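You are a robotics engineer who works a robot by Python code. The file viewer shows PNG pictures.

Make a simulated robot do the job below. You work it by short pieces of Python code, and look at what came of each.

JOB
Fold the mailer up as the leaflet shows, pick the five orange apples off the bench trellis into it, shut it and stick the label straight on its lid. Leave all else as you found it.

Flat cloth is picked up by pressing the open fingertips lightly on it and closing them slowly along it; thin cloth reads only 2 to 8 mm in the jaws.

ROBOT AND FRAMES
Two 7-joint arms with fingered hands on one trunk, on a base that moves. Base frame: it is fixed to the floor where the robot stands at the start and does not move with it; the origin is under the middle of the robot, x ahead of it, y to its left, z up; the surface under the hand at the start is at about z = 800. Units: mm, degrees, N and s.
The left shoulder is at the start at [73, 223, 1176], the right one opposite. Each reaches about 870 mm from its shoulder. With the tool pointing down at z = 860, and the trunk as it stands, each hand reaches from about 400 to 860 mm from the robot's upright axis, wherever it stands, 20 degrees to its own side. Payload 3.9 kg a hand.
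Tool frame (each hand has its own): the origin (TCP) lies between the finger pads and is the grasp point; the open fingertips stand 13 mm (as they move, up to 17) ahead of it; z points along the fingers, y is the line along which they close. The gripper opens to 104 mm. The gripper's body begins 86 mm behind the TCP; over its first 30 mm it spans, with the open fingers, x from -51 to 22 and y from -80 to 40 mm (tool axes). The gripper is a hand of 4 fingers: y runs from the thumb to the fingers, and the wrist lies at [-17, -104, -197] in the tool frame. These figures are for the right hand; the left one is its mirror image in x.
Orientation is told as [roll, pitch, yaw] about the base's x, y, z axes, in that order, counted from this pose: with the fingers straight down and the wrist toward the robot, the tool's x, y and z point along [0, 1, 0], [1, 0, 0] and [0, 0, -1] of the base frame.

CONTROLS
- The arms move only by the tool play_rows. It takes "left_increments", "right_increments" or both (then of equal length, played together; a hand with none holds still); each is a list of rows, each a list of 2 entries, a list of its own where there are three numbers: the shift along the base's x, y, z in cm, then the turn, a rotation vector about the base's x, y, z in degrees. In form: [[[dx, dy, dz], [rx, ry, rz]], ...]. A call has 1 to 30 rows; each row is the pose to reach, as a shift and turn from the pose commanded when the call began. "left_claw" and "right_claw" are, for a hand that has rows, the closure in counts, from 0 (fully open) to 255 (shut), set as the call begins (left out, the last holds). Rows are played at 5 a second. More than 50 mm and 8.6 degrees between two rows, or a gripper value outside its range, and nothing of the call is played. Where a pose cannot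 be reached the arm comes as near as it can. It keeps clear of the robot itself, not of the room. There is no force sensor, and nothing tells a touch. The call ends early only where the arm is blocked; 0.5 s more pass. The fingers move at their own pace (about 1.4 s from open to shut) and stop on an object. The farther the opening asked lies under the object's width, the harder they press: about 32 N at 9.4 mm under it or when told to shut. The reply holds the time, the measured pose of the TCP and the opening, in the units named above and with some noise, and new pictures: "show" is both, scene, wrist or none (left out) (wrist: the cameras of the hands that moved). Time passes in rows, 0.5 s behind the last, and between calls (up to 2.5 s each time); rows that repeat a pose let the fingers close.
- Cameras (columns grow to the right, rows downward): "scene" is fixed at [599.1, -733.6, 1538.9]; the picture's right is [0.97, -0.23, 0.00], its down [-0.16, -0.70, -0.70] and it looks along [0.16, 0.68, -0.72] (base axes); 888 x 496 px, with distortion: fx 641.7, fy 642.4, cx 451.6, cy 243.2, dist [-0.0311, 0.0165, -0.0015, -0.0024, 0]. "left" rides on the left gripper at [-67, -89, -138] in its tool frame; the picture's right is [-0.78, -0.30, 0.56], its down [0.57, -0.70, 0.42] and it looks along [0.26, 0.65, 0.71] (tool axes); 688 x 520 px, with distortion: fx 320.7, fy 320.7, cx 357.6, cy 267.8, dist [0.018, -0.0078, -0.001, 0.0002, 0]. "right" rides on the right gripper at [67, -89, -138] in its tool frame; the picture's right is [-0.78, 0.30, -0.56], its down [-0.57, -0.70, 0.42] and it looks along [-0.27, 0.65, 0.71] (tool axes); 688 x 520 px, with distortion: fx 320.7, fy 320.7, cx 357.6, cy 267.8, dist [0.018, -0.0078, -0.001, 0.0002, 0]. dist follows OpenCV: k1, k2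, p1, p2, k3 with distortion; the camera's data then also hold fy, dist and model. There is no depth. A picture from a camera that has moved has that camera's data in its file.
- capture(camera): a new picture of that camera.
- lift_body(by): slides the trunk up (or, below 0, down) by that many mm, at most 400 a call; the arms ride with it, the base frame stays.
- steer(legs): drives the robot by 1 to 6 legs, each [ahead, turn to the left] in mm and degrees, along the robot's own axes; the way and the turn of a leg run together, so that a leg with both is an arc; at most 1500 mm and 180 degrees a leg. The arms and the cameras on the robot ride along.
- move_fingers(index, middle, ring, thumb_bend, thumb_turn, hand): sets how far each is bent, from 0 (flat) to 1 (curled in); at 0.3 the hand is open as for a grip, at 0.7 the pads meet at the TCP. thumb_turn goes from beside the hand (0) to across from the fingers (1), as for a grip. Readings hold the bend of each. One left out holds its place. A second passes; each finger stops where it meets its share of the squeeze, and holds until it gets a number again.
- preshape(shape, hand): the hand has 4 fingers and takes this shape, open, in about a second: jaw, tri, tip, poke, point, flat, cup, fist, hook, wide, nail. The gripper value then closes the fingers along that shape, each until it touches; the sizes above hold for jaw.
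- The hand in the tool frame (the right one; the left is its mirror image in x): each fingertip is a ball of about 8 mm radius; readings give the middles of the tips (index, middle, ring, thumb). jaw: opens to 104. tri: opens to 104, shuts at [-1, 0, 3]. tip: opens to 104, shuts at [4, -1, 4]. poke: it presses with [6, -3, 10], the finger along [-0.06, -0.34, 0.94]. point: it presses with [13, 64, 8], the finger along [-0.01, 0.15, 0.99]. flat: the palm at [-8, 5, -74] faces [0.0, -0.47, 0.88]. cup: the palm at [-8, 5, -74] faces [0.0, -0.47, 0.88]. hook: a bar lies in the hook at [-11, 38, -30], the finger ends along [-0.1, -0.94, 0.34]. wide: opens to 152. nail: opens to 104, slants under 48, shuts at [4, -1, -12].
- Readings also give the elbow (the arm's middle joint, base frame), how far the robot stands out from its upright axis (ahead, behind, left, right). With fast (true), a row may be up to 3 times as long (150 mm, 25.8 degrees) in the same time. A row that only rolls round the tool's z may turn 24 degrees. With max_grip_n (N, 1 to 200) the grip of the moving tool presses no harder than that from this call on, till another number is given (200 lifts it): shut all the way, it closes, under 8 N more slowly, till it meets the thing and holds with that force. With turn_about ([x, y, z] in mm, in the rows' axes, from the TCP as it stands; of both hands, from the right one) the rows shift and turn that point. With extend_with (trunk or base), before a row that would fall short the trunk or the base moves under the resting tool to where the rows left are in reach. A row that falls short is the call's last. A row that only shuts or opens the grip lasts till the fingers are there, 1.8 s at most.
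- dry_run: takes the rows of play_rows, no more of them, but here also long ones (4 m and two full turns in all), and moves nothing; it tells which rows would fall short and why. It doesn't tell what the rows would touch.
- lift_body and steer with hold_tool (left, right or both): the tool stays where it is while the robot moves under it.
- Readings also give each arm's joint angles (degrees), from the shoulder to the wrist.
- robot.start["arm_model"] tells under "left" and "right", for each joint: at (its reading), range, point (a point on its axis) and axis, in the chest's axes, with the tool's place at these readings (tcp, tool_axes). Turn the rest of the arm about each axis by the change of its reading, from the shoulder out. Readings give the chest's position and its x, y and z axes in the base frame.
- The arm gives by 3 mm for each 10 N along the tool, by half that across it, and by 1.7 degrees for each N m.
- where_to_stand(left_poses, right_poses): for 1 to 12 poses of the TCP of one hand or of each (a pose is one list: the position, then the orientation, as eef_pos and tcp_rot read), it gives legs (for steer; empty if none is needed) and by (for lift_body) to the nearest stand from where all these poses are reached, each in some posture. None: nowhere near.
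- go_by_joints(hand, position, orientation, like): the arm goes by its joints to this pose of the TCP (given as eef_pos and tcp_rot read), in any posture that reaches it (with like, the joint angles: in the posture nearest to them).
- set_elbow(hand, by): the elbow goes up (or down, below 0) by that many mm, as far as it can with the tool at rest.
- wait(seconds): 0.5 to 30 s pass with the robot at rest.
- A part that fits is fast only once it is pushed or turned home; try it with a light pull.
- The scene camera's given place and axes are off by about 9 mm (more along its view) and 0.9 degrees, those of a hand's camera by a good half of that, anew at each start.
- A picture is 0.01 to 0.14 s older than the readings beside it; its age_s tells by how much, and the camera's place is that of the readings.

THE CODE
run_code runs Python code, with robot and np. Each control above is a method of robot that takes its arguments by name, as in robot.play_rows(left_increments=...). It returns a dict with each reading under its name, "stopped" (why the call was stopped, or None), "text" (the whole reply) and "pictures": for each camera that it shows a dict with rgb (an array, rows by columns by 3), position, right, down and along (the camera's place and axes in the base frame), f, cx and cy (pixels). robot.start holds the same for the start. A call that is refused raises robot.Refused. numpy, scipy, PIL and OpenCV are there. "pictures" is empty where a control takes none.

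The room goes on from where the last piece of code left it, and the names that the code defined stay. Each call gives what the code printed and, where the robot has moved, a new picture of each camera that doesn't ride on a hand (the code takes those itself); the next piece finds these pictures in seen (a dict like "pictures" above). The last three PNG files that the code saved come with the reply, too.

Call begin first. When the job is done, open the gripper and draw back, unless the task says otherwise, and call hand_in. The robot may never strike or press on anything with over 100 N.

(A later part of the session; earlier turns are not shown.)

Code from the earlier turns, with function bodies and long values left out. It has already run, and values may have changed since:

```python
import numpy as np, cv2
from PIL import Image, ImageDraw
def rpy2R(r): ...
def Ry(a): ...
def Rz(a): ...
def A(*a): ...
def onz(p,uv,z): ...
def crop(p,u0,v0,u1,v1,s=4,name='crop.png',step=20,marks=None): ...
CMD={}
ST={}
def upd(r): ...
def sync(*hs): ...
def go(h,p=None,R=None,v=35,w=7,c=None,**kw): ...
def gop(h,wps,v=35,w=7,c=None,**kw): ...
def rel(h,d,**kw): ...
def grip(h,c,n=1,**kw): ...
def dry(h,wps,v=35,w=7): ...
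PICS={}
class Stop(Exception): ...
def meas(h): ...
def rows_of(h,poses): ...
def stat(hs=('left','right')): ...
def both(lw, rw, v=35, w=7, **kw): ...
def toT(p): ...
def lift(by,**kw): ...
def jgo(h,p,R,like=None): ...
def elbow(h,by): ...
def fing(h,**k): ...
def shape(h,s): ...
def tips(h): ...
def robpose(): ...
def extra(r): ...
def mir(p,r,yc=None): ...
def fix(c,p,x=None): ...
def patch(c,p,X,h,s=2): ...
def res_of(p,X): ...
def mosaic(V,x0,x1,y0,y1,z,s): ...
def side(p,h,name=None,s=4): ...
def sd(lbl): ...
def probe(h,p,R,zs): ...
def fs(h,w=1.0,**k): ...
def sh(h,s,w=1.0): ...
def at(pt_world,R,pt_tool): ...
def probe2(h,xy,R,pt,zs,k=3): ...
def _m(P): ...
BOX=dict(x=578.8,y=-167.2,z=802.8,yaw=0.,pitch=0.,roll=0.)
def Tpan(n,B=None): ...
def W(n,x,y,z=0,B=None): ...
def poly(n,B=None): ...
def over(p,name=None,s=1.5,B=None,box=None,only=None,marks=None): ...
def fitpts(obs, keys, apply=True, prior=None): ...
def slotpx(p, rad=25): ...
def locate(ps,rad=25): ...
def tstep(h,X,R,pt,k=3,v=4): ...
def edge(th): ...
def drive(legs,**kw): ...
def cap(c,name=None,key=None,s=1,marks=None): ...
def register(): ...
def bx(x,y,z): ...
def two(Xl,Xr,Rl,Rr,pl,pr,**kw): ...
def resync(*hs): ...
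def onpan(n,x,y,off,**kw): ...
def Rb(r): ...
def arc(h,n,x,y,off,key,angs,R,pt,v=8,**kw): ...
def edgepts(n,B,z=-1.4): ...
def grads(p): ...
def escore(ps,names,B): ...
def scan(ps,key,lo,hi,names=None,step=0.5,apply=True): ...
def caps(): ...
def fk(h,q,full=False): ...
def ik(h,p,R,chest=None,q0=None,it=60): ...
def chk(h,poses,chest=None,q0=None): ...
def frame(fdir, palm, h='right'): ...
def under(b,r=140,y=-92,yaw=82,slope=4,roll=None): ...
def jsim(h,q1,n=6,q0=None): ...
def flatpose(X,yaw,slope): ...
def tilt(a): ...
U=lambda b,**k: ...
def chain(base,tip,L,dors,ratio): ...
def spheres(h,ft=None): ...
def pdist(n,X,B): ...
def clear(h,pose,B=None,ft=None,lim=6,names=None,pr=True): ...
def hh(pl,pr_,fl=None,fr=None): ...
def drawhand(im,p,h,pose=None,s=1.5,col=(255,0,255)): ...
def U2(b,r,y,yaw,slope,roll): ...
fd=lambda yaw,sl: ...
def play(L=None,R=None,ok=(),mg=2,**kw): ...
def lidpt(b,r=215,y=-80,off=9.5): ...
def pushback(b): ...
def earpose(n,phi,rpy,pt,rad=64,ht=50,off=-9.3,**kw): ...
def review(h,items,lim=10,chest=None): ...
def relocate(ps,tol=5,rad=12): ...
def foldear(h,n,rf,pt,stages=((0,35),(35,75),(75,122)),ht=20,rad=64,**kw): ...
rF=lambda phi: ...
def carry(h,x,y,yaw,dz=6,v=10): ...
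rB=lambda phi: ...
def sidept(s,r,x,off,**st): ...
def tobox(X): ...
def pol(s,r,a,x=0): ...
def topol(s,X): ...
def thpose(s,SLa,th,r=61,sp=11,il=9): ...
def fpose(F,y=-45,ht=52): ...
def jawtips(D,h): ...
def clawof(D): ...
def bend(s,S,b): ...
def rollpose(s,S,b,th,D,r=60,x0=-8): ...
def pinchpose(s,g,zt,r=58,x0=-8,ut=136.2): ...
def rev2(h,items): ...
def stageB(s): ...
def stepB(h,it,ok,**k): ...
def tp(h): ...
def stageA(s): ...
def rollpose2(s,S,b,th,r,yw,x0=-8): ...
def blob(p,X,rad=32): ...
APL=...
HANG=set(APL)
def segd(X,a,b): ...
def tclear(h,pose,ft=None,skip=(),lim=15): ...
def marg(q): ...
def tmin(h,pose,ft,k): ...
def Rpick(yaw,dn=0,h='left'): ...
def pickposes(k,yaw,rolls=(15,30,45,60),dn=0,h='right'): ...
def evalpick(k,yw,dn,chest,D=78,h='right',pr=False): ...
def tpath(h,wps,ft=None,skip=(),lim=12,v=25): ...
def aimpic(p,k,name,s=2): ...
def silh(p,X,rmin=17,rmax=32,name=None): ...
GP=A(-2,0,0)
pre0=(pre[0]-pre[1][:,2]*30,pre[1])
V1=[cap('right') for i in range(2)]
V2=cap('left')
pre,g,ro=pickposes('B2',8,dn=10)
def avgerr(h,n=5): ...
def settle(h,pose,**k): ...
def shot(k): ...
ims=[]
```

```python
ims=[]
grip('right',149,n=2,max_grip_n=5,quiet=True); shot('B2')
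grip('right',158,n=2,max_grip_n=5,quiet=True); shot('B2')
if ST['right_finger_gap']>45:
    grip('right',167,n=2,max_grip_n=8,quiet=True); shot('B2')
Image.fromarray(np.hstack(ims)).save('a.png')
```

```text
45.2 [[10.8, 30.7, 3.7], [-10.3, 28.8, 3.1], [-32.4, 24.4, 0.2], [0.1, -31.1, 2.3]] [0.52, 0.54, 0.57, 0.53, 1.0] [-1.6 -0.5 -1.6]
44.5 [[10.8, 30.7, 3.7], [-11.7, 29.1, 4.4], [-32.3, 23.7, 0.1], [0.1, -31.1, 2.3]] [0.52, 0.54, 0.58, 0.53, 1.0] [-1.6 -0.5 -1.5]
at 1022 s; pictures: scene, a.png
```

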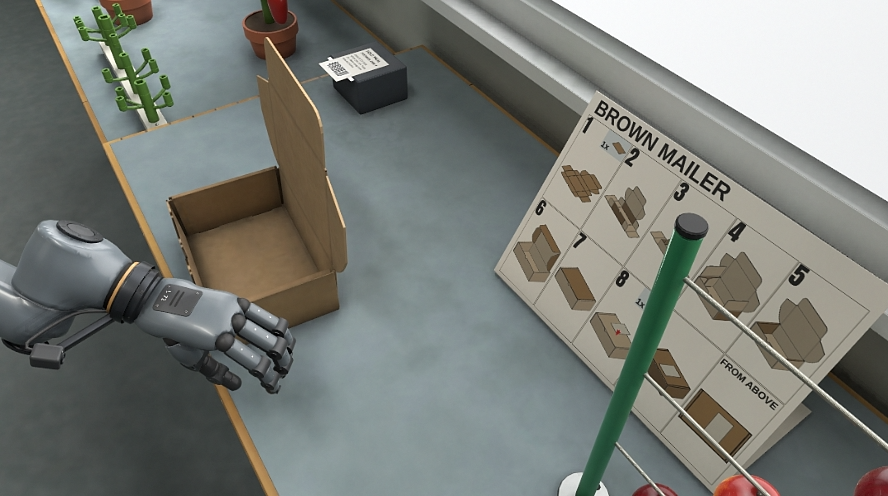

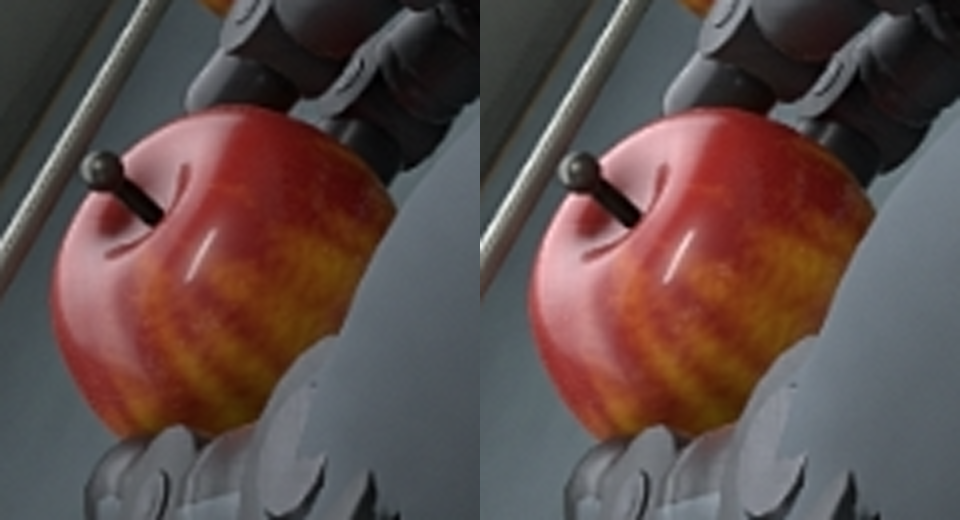

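```python
ims=[]; g0=CMD['right']; piv=APL['B2']+A(0,0,29.5)
def rollto(a): return (piv+Ry(a)@(g0[0]-piv),Ry(a)@g0[1])
for a in (6,12,20):
    go('right',*rollto(a),w=2,v=4,quiet=True); shot('B2')
Image.fromarray(np.hstack(ims)).save('a.png')
```

```text
44.2 [[10.8, 30.7, 3.7], [-11.7, 29.1, 4.4], [-32.3, 23.7, 0.1], [0.1, -31.1, 2.3]] [0.52, 0.54, 0.58, 0.53, 1.0] [-0.6  0.3 -2.9]
43.0 [[10.8, 30.7, 3.7], [-11.7, 29.1, 4.4], [-32.3, 23.7, 0.1], [-1.4, -30.9, 3.4]] [0.52, 0.54, 0.58, 0.54, 1.0] [ 0.7  0.1 -1.5]
43.0 [[10.8, 30.7, 3.7], [-11.7, 29.1, 4.4], [-32.3, 23.7, 0.1], [-1.4, -30.9, 3.4]] [0.52, 0.54, 0.58, 0.54, 1.0] [-1.6  0.8 -1.8]
at 1026 s; pictures: scene, a.png
```

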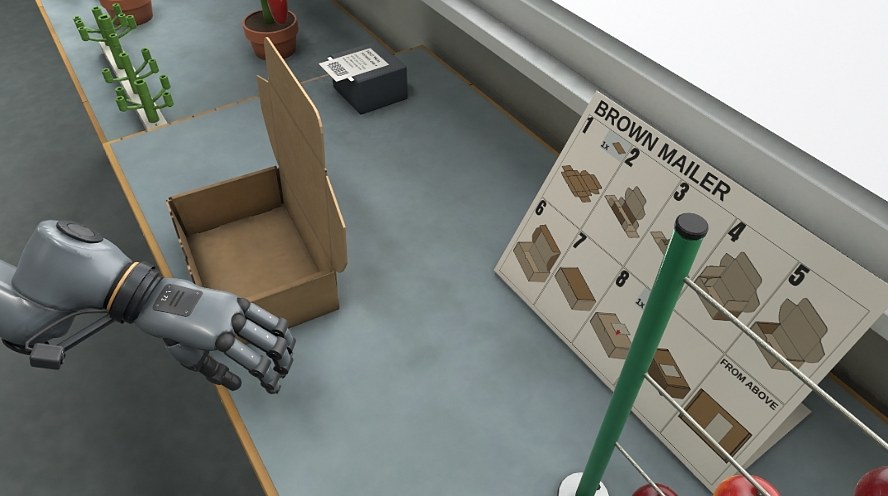

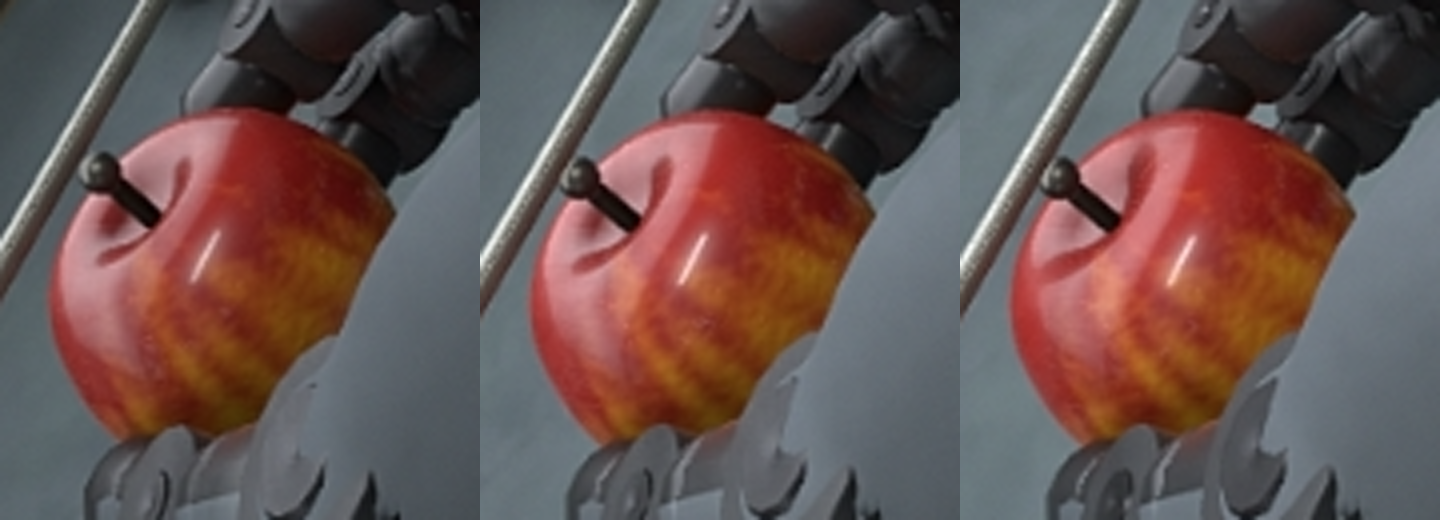

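```python
ims=[]
go('right',*rollto(45),w=4,v=4,quiet=True); shot('B2')
d=Ry(45)@A(0,0,-1)
for i in range(2): rel('right',d*3,v=1.5,quiet=True); shot('B2')
Image.fromarray(np.hstack(ims)).save('a.png')
```

```text
43.1 [[10.8, 30.7, 3.7], [-11.7, 29.1, 4.4], [-32.3, 23.7, 0.1], [-1.4, -30.9, 3.4]] [0.52, 0.54, 0.58, 0.54, 1.0] [-1.4  0.8 -2.3]
43.5 [[10.8, 30.7, 3.7], [-11.7, 29.1, 4.4], [-32.3, 23.7, 0.1], [-0.1, -30.9, 4.1]] [0.52, 0.54, 0.58, 0.54, 1.0] [-0.6  0.7 -1.6]
43.4 [[10.8, 30.7, 3.7], [-11.7, 29.1, 4.4], [-32.3, 23.7, 0.1], [-0.1, -30.9, 4.1]] [0.52, 0.54, 0.58, 0.54, 1.0] [-0.7  0.  -2.2]
at 1030 s; pictures: scene, a.png
```

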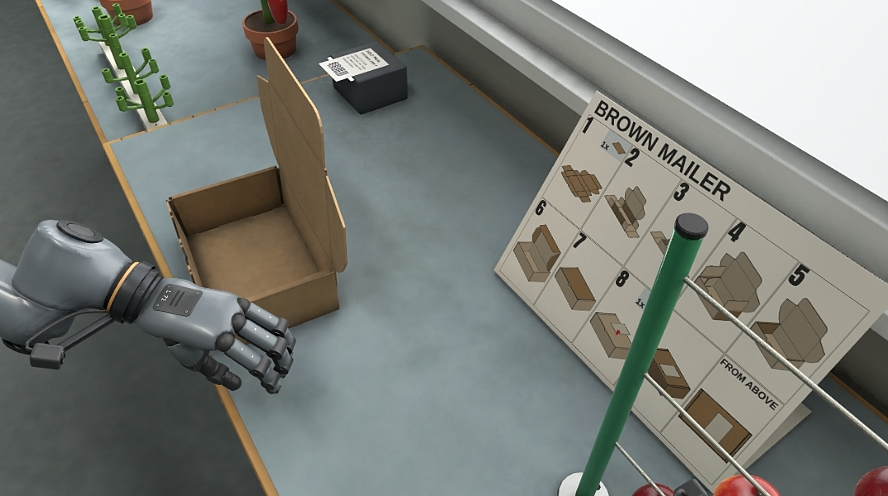

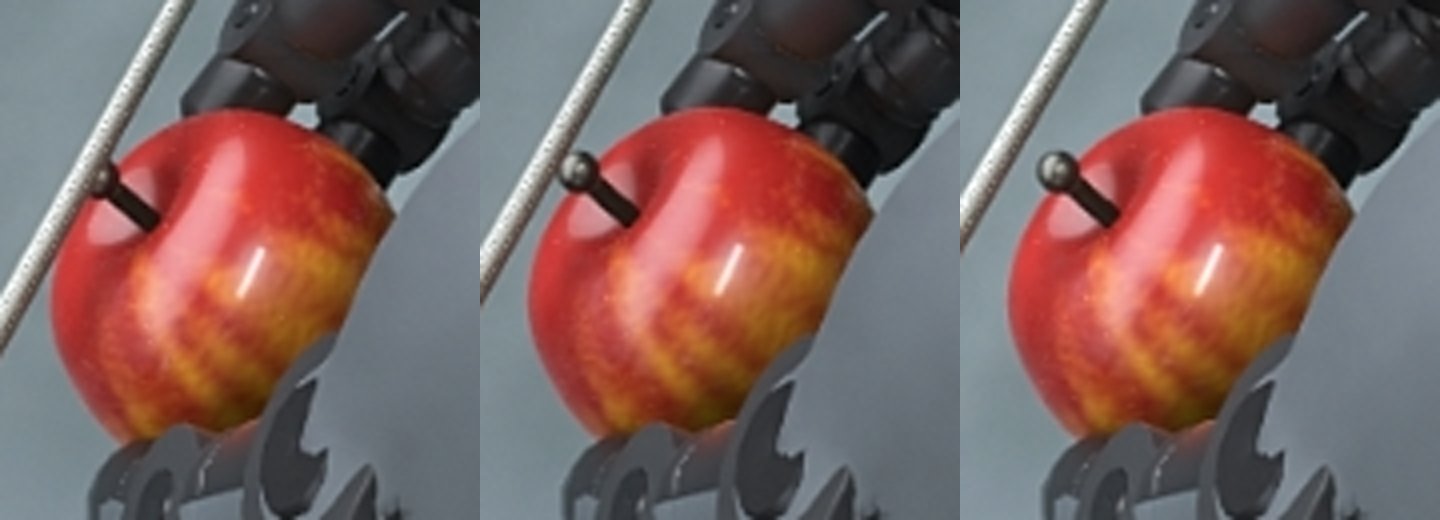

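```python
HANG.discard('B2')
CAR=(A(410,-860,990),rpy2R([0,-10,-10]))
wp=[(CMD['right'][0]+A(-70,0,5),CMD['right'][1]),CAR]
print(tpath('right',wp,lim=15),dry('right',wp)[:200])
gop('right',wp,v=15,w=5)
lift(100); ims=[]; shot('B2')
drive([[0,50]])
shot('B2'); Image.fromarray(np.hstack(ims)).save('a.png'); over(PICS['right'],'b.png',1.5); stat()
```

```text
[] right hand would fall short: row 2 (row 2: the arm would meet the robot's body; short by 6.0 mm and 3.0 degrees; another posture of the arm reaches the last pose; with extend_with the robot looks for 
DRY: ["right hand would fall short: row 22 (row 22: the arm would meet the robot's body; short by 6.0 mm and 3.0 degrees; another posture of the arm reaches the last pose; with extend_with the robot looks for a place from which the rows are in reach)"] of 22
Traceback (most recent call last):
  File "code157", line 5, in <module>
    gop('right',wp,v=15,w=5)
    ~~~^^^^^^^^^^^^^^^^^^^^^
  File "code79", line 18, in play
    return _play2(L=L,R=R,**kw)
  File "code75", line 8, in play
    if 'short' in r['text']: print('DRY:',[l for l in r['text'].split('\n') if 'short' in l],'of',len(idx)); raise Stop()
                                                                                                             ^^^^^^^^^^^^
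Stop
at 1030 s; pictures: scene
```

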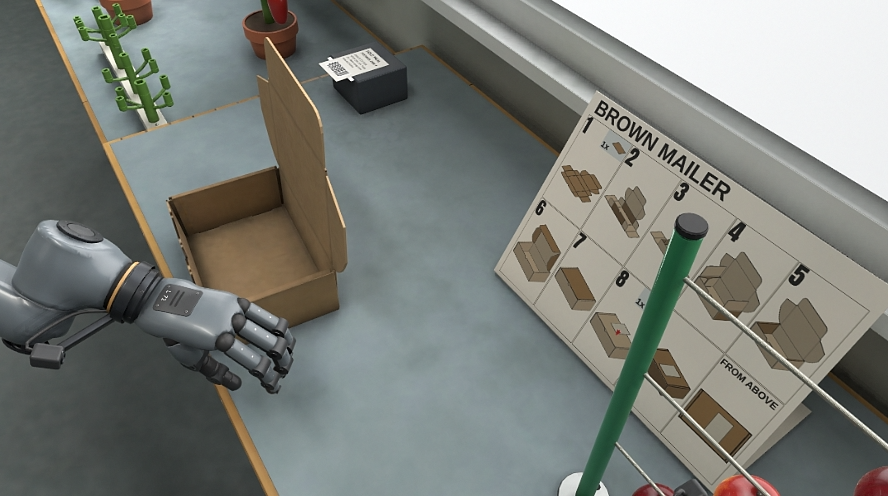

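```python
rel('right',[-75,0,5],v=15)
lift(100)
CAR=(A(440,-890,1010),rpy2R([0,-10,-5]))
print(tpath('right',[CAR],lim=15),dry('right',[CAR])[:200])
go('right',*CAR,v=15,w=5)
ims=[]; shot('B2')
drive([[0,50]])
shot('B2'); Image.fromarray(np.hstack(ims)).save('a.png'); over(PICS['right'],'b.png',1.5); stat()
```

```text
R p=[ 523.6 -910.4  926.4] rpy=[ 35.2   6.  -84.3] err=[-0.9  1.5 -0.8] aerr=0.4 gap=43.0 j=[9, 12, -12, 118, -24, -98, 106] elb=[107, -893, 894] t=1031.2
[] every row is in reach
right fingertips at the last pose, as now bent (base frame): [[745.0, -668.0, 1013.0], [749.0, -689.0, 1012.0], [749.0, -711.0, 1015.0], [689.0, -694.0, 1003.0]]
  R p=[ 440.2 -890.4 1011.4] rpy=[ -0.4 -10.3  -4.8] err=[ 0.2 -0.4  1.4] aerr=0.5 gap=43.4 j=[-10, 46, -12, 140, 11, -74, 44] elb=[9, -1046, 1064] t=1037.0
43.4 [[10.8, 30.7, 3.7], [-11.7, 29.1, 4.4], [-32.3, 23.7, 0.1], [-1.4, -31.2, 3.1]] [0.52, 0.54, 0.58, 0.53, 1.0] [ 0.2 -0.4  1.4]
robot (array([ -38.3, -619.7, 1271.5]), np.float64(50.08101773254178))
42.5 [[10.8, 30.7, 3.7], [-11.7, 29.1, 4.4], [-32.3, 23.7, 0.1], [-0.7, -30.9, 3.1]] [0.52, 0.54, 0.58, 0.55, 1.0] [0. 0. 0.]
  L p=[  84.4 -203.8 1010.1] rpy=[ -0.2 -25.1   6. ] err=[0. 0. 0.] aerr=0.0 gap=42.7 j=[-35, 87, -8, 143, 6, -6, 51] elb=[-414, -274, 1258] t=1039.7
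  R p=[ 475.5 -424.7 1010.6] rpy=[ -0.1 -10.2  45.7] err=[0. 0. 0.] aerr=0.0 gap=42.5 j=[-10, 46, -12, 140, 11, -74, 44] elb=[320, -853, 1065] t=1039.7
at 1040 s; pictures: scene, a.png, b.png
```

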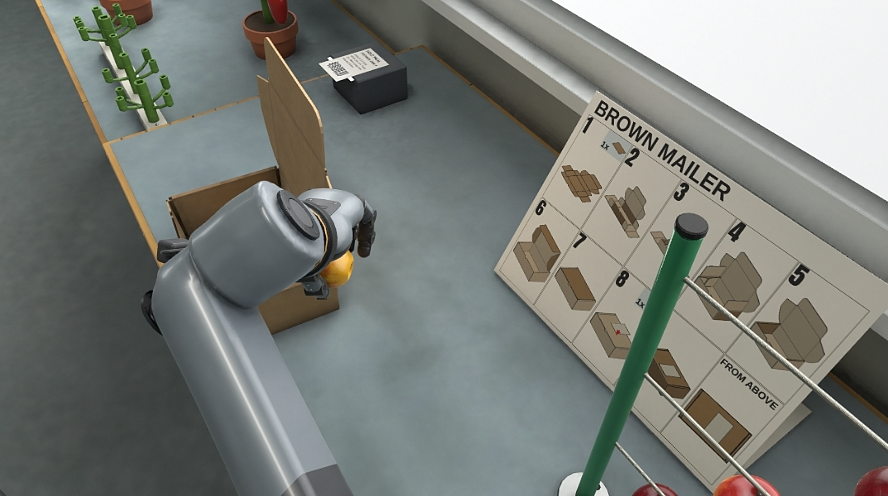

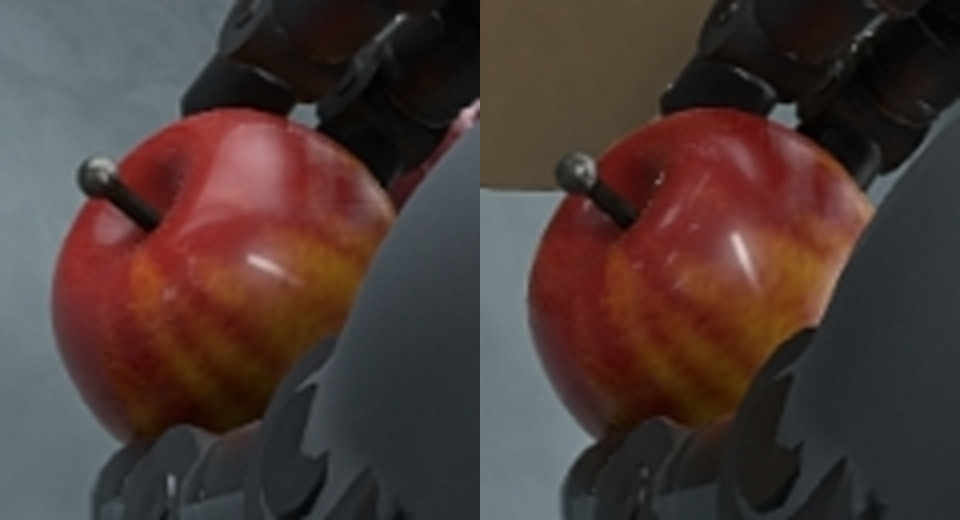

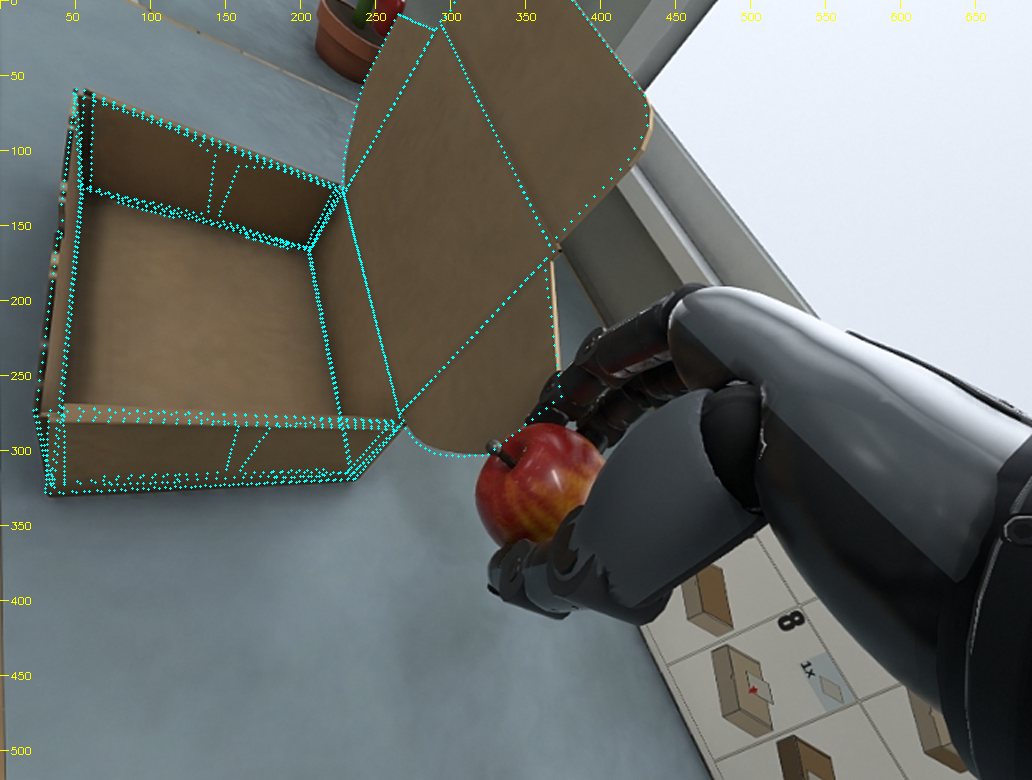

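```python
INB=[]   # apples in the box, box frame
def placeclear(x,y,yw,zc=830,D=80,pitch=0):
    R=Rb([0,pitch,yw]); pose=at(bx(x,y,zc),R,GP); C,r,nm=spheres('right',jawtips(D,'right')); X=pose[0]+C@R.T
    Xb=(X-A(BOX['x'],BOX['y'],0))@Rz(BOX['yaw']); low=Xb[:,2]<884+r
    dw=min(np.min((79.8-Xb[:,0]-r)[Xb[:,2]<1120]),np.min((79.8+Xb[:,0]-r)[low]),np.min((118-abs(Xb[:,1])-r)[low]))
    da=min([np.min(np.linalg.norm(Xb-A(*a,828),axis=1)-r-26) for a in INB]+[99])
    dc=min([np.hypot(x-a[0],y-a[1])-53 for a in INB]+[99]); de=min(79.8-abs(x)-27,118-abs(y)-27)
    return pose,dw,da,dc,de
for x,y,yw in ((10,75,0),(10,75,15),(10,60,30),(20,40,60),(25,40,85),(0,-50,10)):
    pose,*d=placeclear(x,y,yw); q,e,a,el,wr=ik('right',*pose); print((x,y,yw),np.round(d),np.round(q).astype(int),round(e),np.round(el))
```

```text
(10, 75, 0) [ 3. 99. 99. 16.] [  71  -12 -126    8   88  -64  106] 9 [ 234. -441. 1146.]
(10, 75, 15) [ 2. 99. 99. 16.] [ 56   1 -58  33  13 -69  95] 0 [ 290. -476. 1119.]
(10, 60, 30) [ 0. 99. 99. 31.] [ 46   9 -50  52   4 -67  79] 0 [ 317. -526. 1082.]
(20, 40, 60) [-1. 99. 99. 33.] [ 38  19 -47  68  15 -54  46] 0 [ 350. -584. 1066.]
(25, 40, 85) [ 4. 99. 99. 28.] [ 41  25 -48  68  40 -46  12] 0 [ 376. -590. 1086.]
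(0, -50, 10) [13. 99. 99. 41.] [ 24   7 -37  76 -17 -87  86] 0 [ 277. -602. 1017.]
at 1040 s; pictures: none, as the robot has not moved
```

```python
gop('right',[(A(435,-400,1000),rpy2R([0,-5,40])),(bx(-15,-50,960),Rb([0,0,25]))],v=20)
drive([[80,0]],hold_tool='right'); sync('right')
def plan(target,yws=range(-10,100,10),rad=40):
    best=[]
    for x in np.arange(max(-48,target[0]-rad),min(48,target[0]+rad)+1,8):
        for y in np.arange(max(-84,target[1]-rad),min(84,target[1]+rad)+1,8):
            if min([np.hypot(x-a[0],y-a[1]) for a in INB]+[99])<55: continue
            for yw in yws:
                pose,dw,da,dc,de=placeclear(x,y,yw); s=min(dw,7)+min(da,6)*1.0+min(dc,5)*.3-0.08*np.hypot(x-target[0],y-target[1])-(20 if min(dw,da)<2 else 0)
                best.append((s,x,y,yw,dw,da,dc))
    best.sort(reverse=True)
    for b in best[:40]:
        pose=placeclear(*b[1:4])[0]; q,e,a,el,wr=ik('right',*pose)
        if e<1 and marg(q)>8: print('plan',np.round(b,1),np.round(q)); return b[1:4]
def putdown(x,y,yw,zc=830.5):
    pose=placeclear(x,y,yw,zc)[0]; up=(pose[0]+Rz(BOX['yaw'])@A(-4,0,105),pose[1])
    go('right',*up,v=20,quiet=True); p=cap('right'); over(p,'a.png',1.5)
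    gop('right',[(pose[0]+A(0,0,50),pose[1]),(pose[0]+A(0,0,10),pose[1])],v=12,quiet=True)
    go('right',*pose,v=3); ims=[]
    for c in (140,125,105): grip('right',c,n=2,quiet=True,ok='all')
    upd(robot.wait(seconds=.7))
    gop('right',[(pose[0]+A(0,0,50),pose[1]),up],v=10,quiet=True,mg=0,max_grip_n=200)
    upd(robot.wait(seconds=1)); return caps()
pl_=plan((10,80)); ps=putdown(*pl_); over(ps[1],'b.png',1.5)
```

```text
R p=[ 424.5 -237.7  959.8] rpy=[-0.1 -0.2 19.5] err=[ 0.1 -0.6 -0.2] aerr=0.2 gap=43.3 j=[29, 18, -39, 100, -4, -100, 72] elb=[330, -619, 1038] t=1042.6
robot (array([  12.7, -557.9, 1272.6]), np.float64(50.09912984362491))
plan [13.9  2.  80.  10.   9.3 99.  99. ] [ 39.   4. -49.  61.  -5. -87.  98.]
  R p=[ 452.8 -107.8  831. ] rpy=[-0.1 -0.2  4.6] err=[-0.6 -0.5  0.5] aerr=0.2 gap=43.0 j=[37, 2, -46, 60, -9, -87, 96] elb=[330, -479, 1055] t=1050.6
at 1057 s; pictures: scene, a.png, b.png
```

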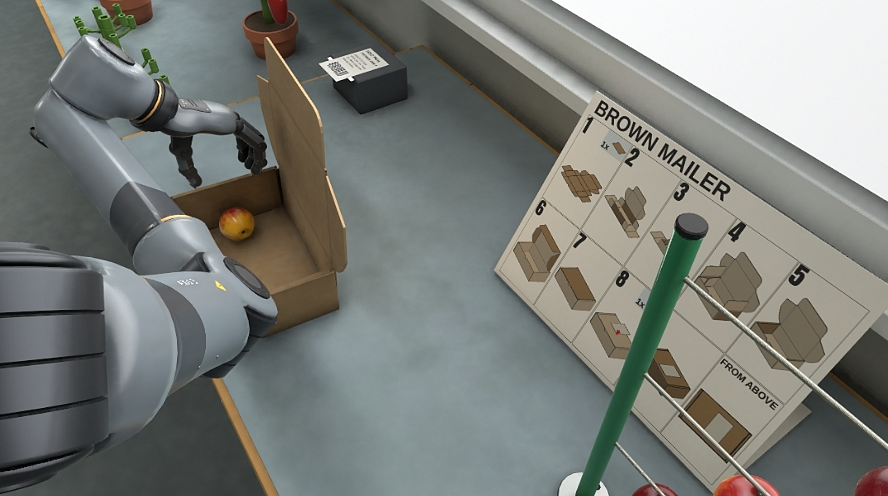

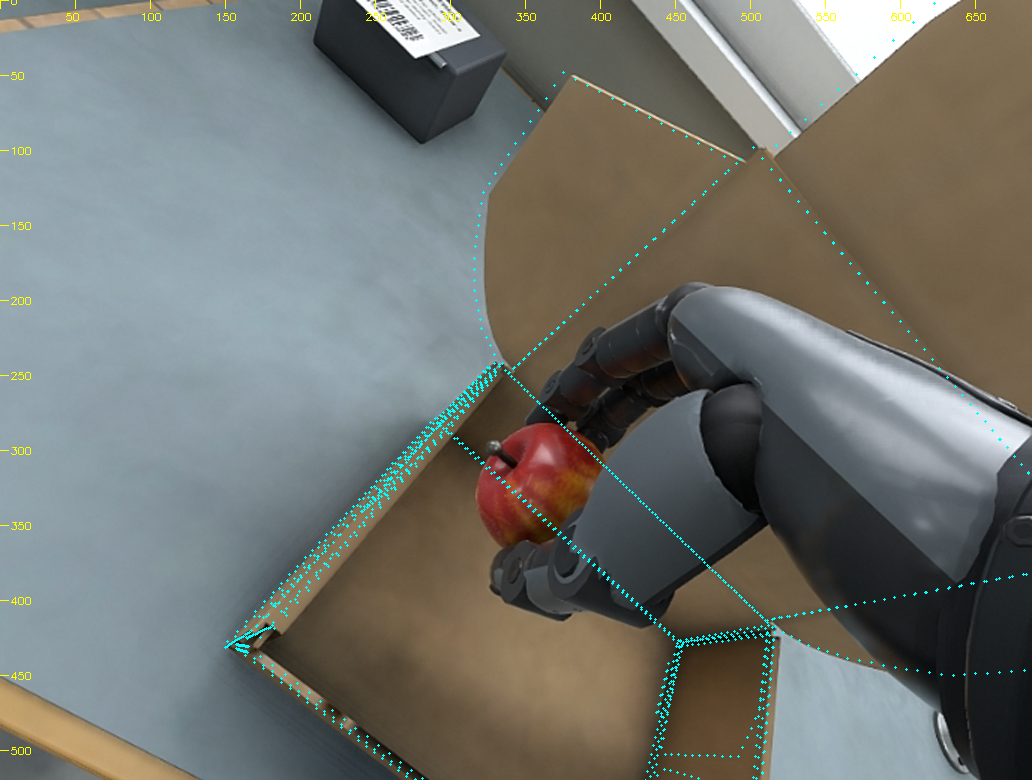

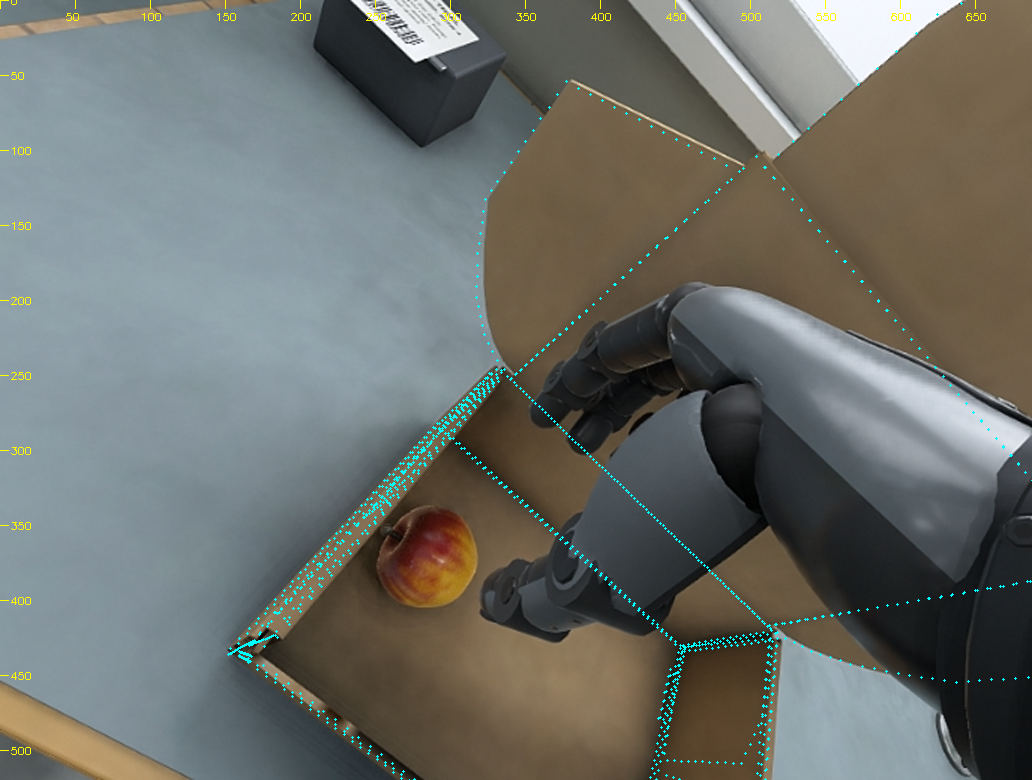

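```python
def back():
    go('right',bx(-15,-50,960),Rb([0,0,25]),v=25,quiet=True)
    drive([[-80,0]],hold_tool='right'); sync('right')
    go('right',A(440,-440,1010),rpy2R([0,-10,42]),v=25,quiet=True)
    drive([[0,-robpose()[1]]])
def aim(k,yw,dn):
    pre,g,ro=pickposes(k,yw,dn=dn); pre0=(pre[0]-pre[1][:,2]*30,pre[1])
    grip('right',92,n=2,quiet=True)
    c=tpath('right',[pre0,pre,g],skip=[k],lim=12); d=dry('right',[pre0,pre,g]+ro[:3]); print(c,d[:150])
    if 'short' in d: raise Stop()
    go('right',*pre0,v=25,quiet=True); V0=cap('right'); go('right',*pre,v=15); upd(robot.wait(seconds=.6))
    V=[V0,cap('right'),cap('left')]
    Image.fromarray(np.hstack([silh(p,APL[k]) for p in V])).resize((1440,480)).save('a.png'); return V
print(tobox(onz(ps[2],(237,224),828)),tobox(onz(ps[1],A(427,556)/1.5,828)))
INB=[(2,82)]
back(); V=aim('M1',8,12)
```

```text
[ -2.6  80.  828. ] [ -3.1  82.7 828. ]
robot (array([ -39.2, -618.1, 1271.5]), np.float64(50.09912984362491))
robot (array([ -40. , -619.6, 1271.5]), np.float64(0.39040054858513074))
[(20, 'wire1073:idx2=12')] every row is in reach
right fingertips at the last pose, as now bent (base frame): [[888.0, -627.0, 1045.0], [870.0, -634.0, 1033.0], [852.0, -642.0, 
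  R p=[ 544.8 -864.1 1055.2] rpy=[ 77.8  -0.2 -82.1] err=[-1.1 -0.5 -0.1] aerr=0.3 gap=67.3 j=[-7, 11, -21, 112, -62, -56, 151] elb=[23, -886, 985] t=1072.4
at 1073 s; pictures: scene, a.png
```

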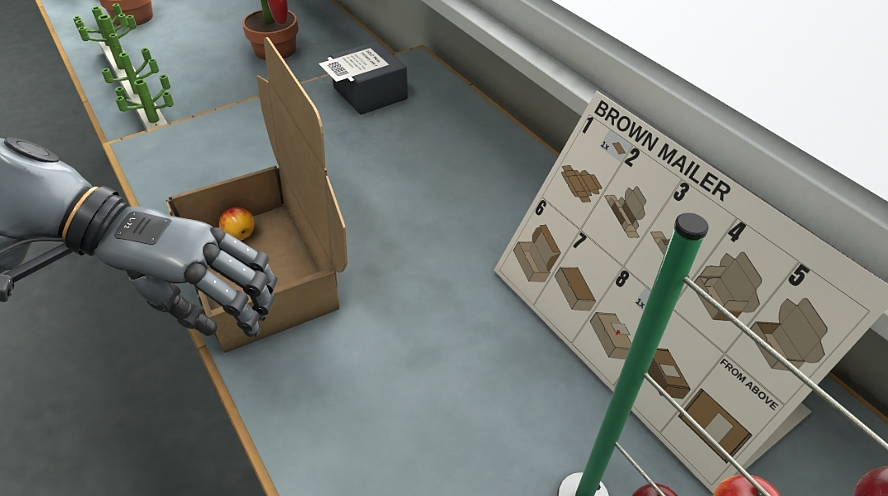

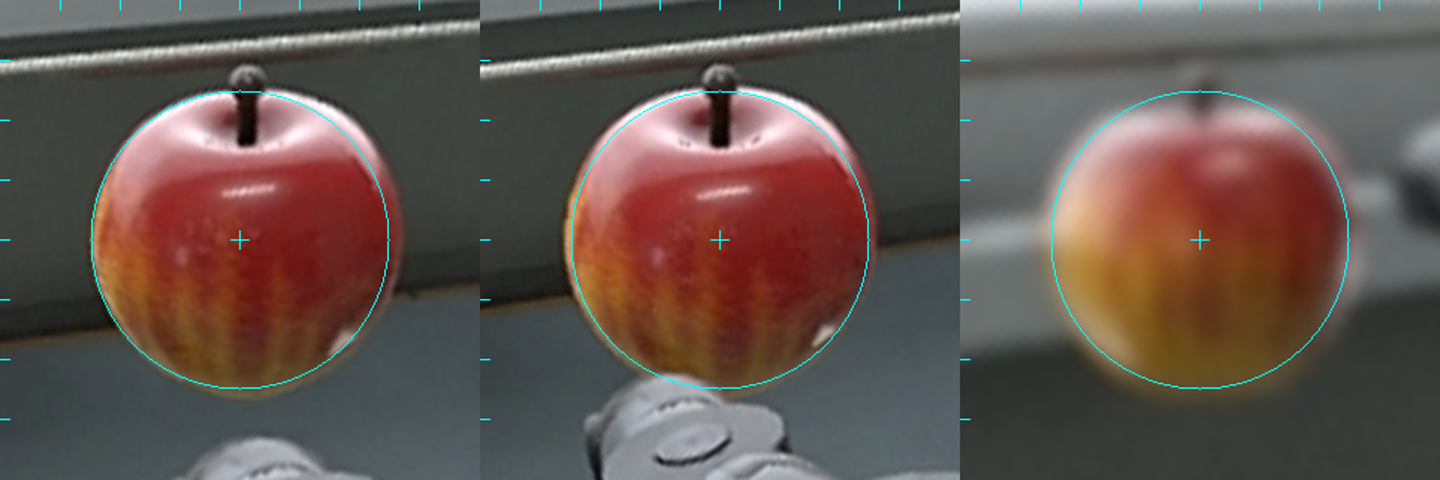

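```python
def take(k,yw,dn):
    global ims
    pre,g,ro=pickposes(k,yw,dn=dn); go('right',g[0]+A(-.5,0,-1.5),g[1],v=8,quiet=True); upd(robot.wait(seconds=.6))
    ims=[]; shot(k)
    for c in (104,113,122,131,140,149,158):
        grip('right',c,n=2,max_grip_n=5,quiet=True)
        if c in (131,158): shot(k)
    Image.fromarray(np.hstack(ims)).save('a.png')
def rolloff(k,amax=45):
    global ims
    g0=CMD['right']; piv=APL[k]+A(0,0,29.5); ims=[]
    gop('right',[(piv+Ry(a)@(g0[0]-piv),Ry(a)@g0[1]) for a in np.arange(5,amax+1,5)],w=2.6,v=4,quiet=True); shot(k)
    d=Ry(amax)@A(0,0,-1)
    for i in range(2): rel('right',d*3,v=1.5,quiet=True); shot(k)
    Image.fromarray(np.hstack(ims)).save('b.png')
take('M1',8,12)
if ST['right_finger_gap']>42: rolloff('M1')
```

```text
67.3 [[10.6, 40.7, 4.4], [-11.0, 41.2, 4.2], [-32.8, 40.9, -0.7], [0.0, -42.4, 2.7]] [0.44, 0.44, 0.44, 0.44, 0.99] [ 0.1 -0.7 -0.1]
50.7 [[10.6, 31.7, 4.0], [-11.0, 32.6, 3.6], [-32.0, 32.1, 0.4], [0.7, -33.2, 3.0]] [0.51, 0.51, 0.51, 0.52, 1.0] [ 0.1 -0.7 -0.1]
39.4 [[9.0, 28.2, 3.9], [-11.0, 28.0, 3.5], [-32.9, 28.0, 0.2], [0.8, -28.2, 2.7]] [0.55, 0.55, 0.55, 0.56, 1.0] [ 0.1 -0.7 -0.1]
at 1083 s; pictures: scene, a.png
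```

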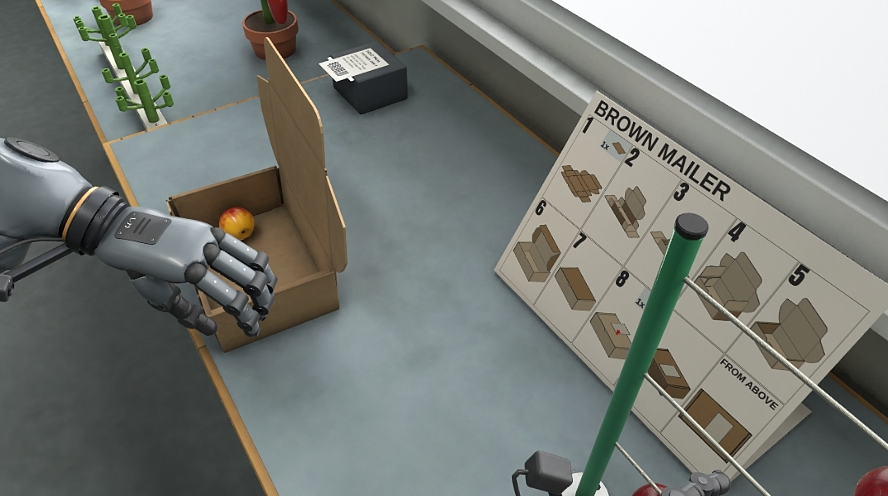

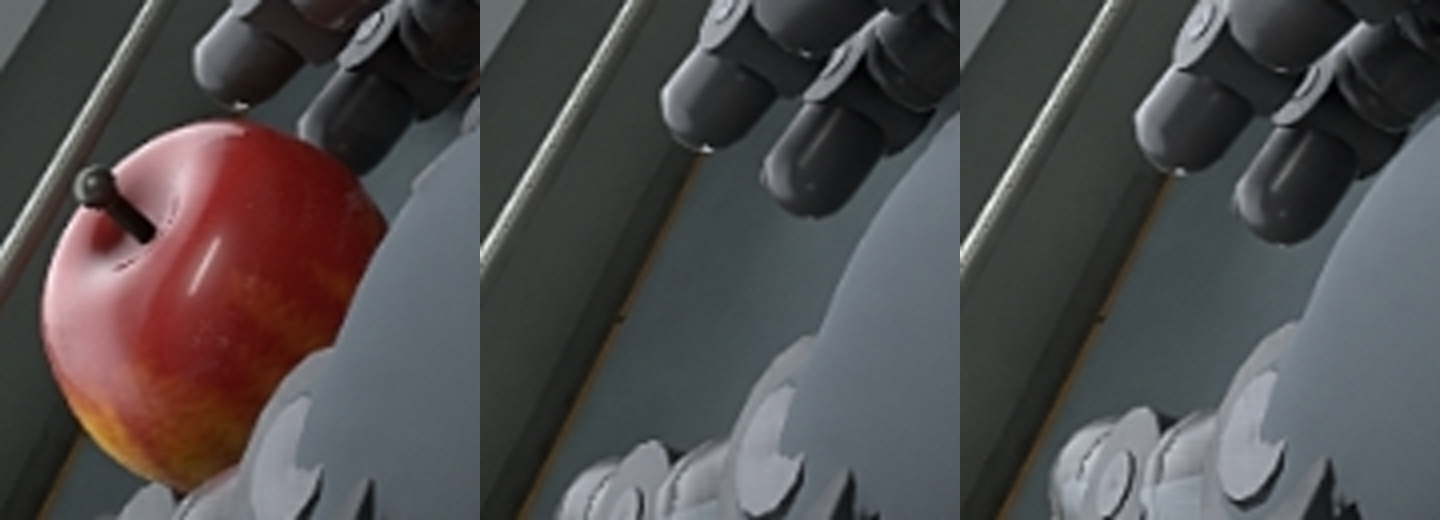

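```python
HANG.discard('M1'); FALL2=list(ims)
pre,g,ro=pickposes('M1',8,dn=12); go('right',pre[0]-pre[1][:,2]*30,pre[1],v=15,max_grip_n=200,quiet=True)
V=(A(440,-1030,1050),rpy2R([0,-25,-15])); print(tpath('right',[V],lim=20)); go('right',*V,v=25)
ps=caps(); crop(ps[0],0,0,688,520,1.5,'a.png',50); crop(ps[1],0,0,688,520,1.5,'b.png',50)
```

```text
[]
  R p=[  439.9 -1031.3  1049.5] rpy=[ -0.2 -25.  -14.9] err=[-0.1 -1.3 -0.5] aerr=0.2 gap=39.3 j=[-47, 79, 15, 134, -1, -41, 86] elb=[-58, -1120, 1248] t=1088.6
at 1089 s; pictures: scene, a.png, b.png
```

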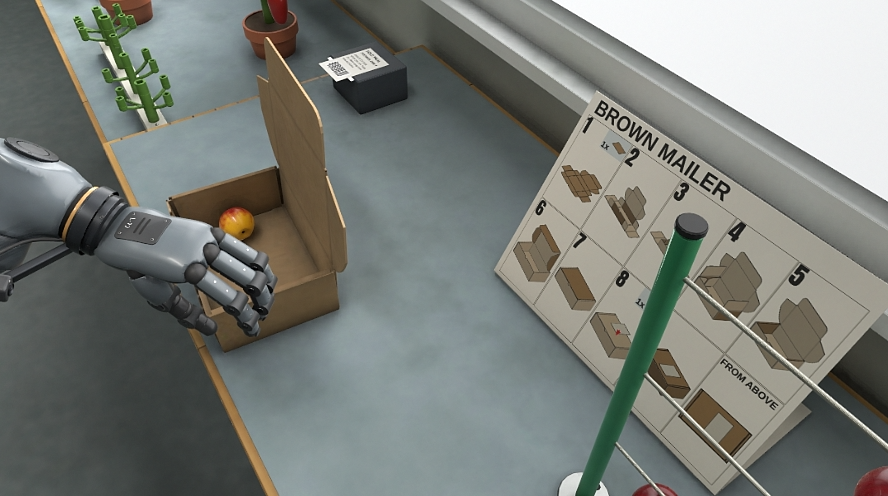

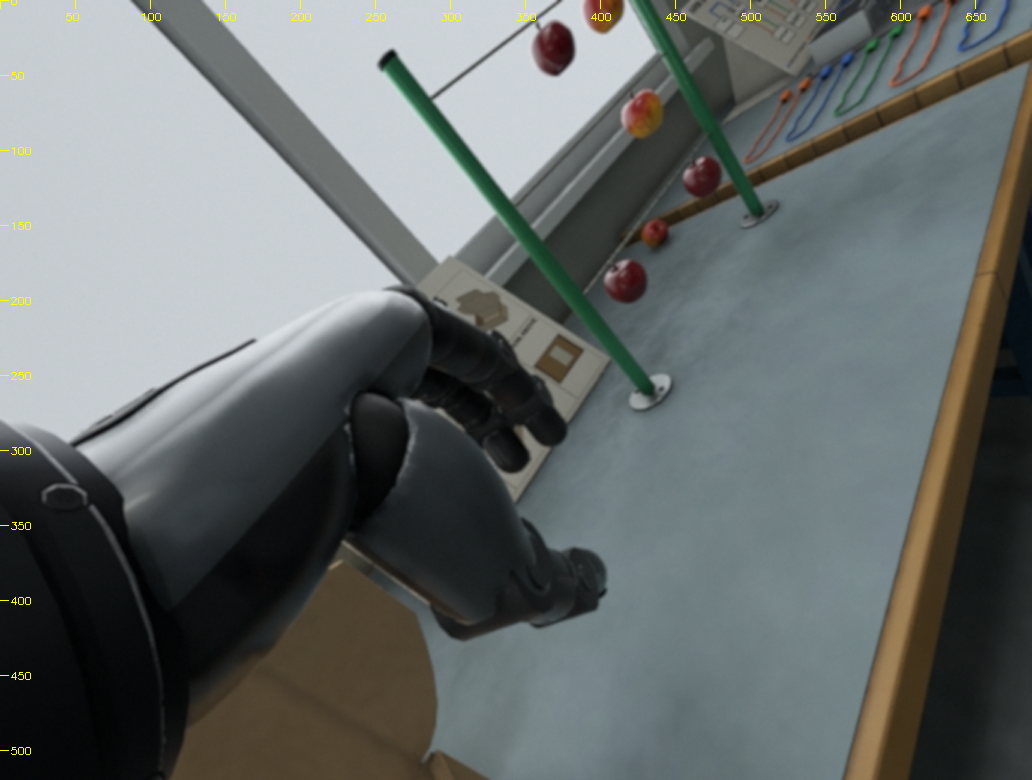

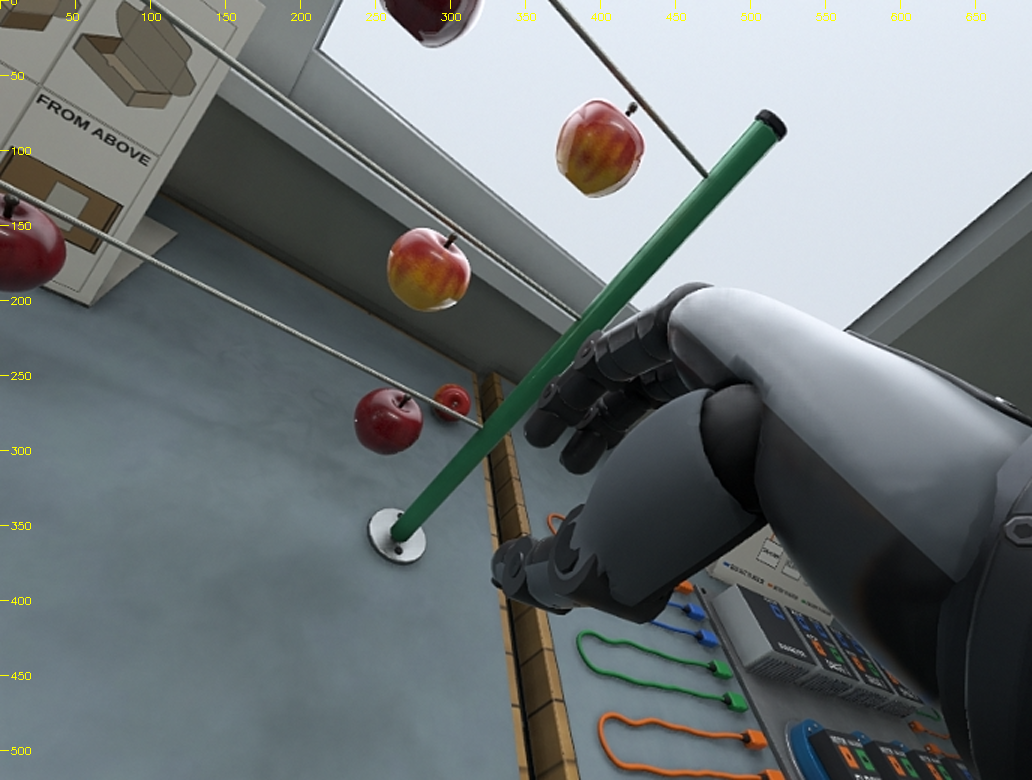

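```python
V=(A(250,-950,900),rpy2R([0,30,0])); VL=(A(230,-430,900),rpy2R([0,30,-20]))
print(dry('right',[(A(400,-980,960),rpy2R([0,5,-5])),V])[:200]); print(dry('left',[VL])[:200])
gop('right',[(A(400,-980,960),rpy2R([0,5,-5])),V],v=25); go('left',*VL,v=25)
ps=caps(); crop(ps[0],0,0,688,520,1.5,'a.png',50); crop(ps[1],0,0,688,520,1.5,'b.png',50)
```

```text
every row is in reach
right fingertips at the last pose, as now bent (base frame): [[578.0, -792.0, 883.0], [585.0, -811.0, 883.0], [594.0, -830.0, 886.0], [536.0, -817.0, 912.0]]
every row is in reach
left fingertips at the last pose, as now bent (base frame): [[387.0, -334.0, 882.0], [387.0, -314.0, 882.0], [390.0, -293.0, 885.0], [336.0, -325.0, 912.0]]
  R p=[ 248.7 -952.5  902.1] rpy=[-0.4 29.8  0.1] err=[-1.3 -2.5  2.1] aerr=0.5 gap=39.3 j=[-52, 100, 10, 142, 56, -51, 55] elb=[12, -1127, 1321] t=1091.4
  L p=[ 232.  -430.5  899.9] rpy=[ -0.2  30.1 -20.1] err=[ 2.  -0.5 -0.1] aerr=0.2 gap=42.7 j=[-68, 148, 25, 145, 39, -35, 92] elb=[202, -213, 1403] t=1096.8
at 1097 s; pictures: scene, a.png, b.png
```

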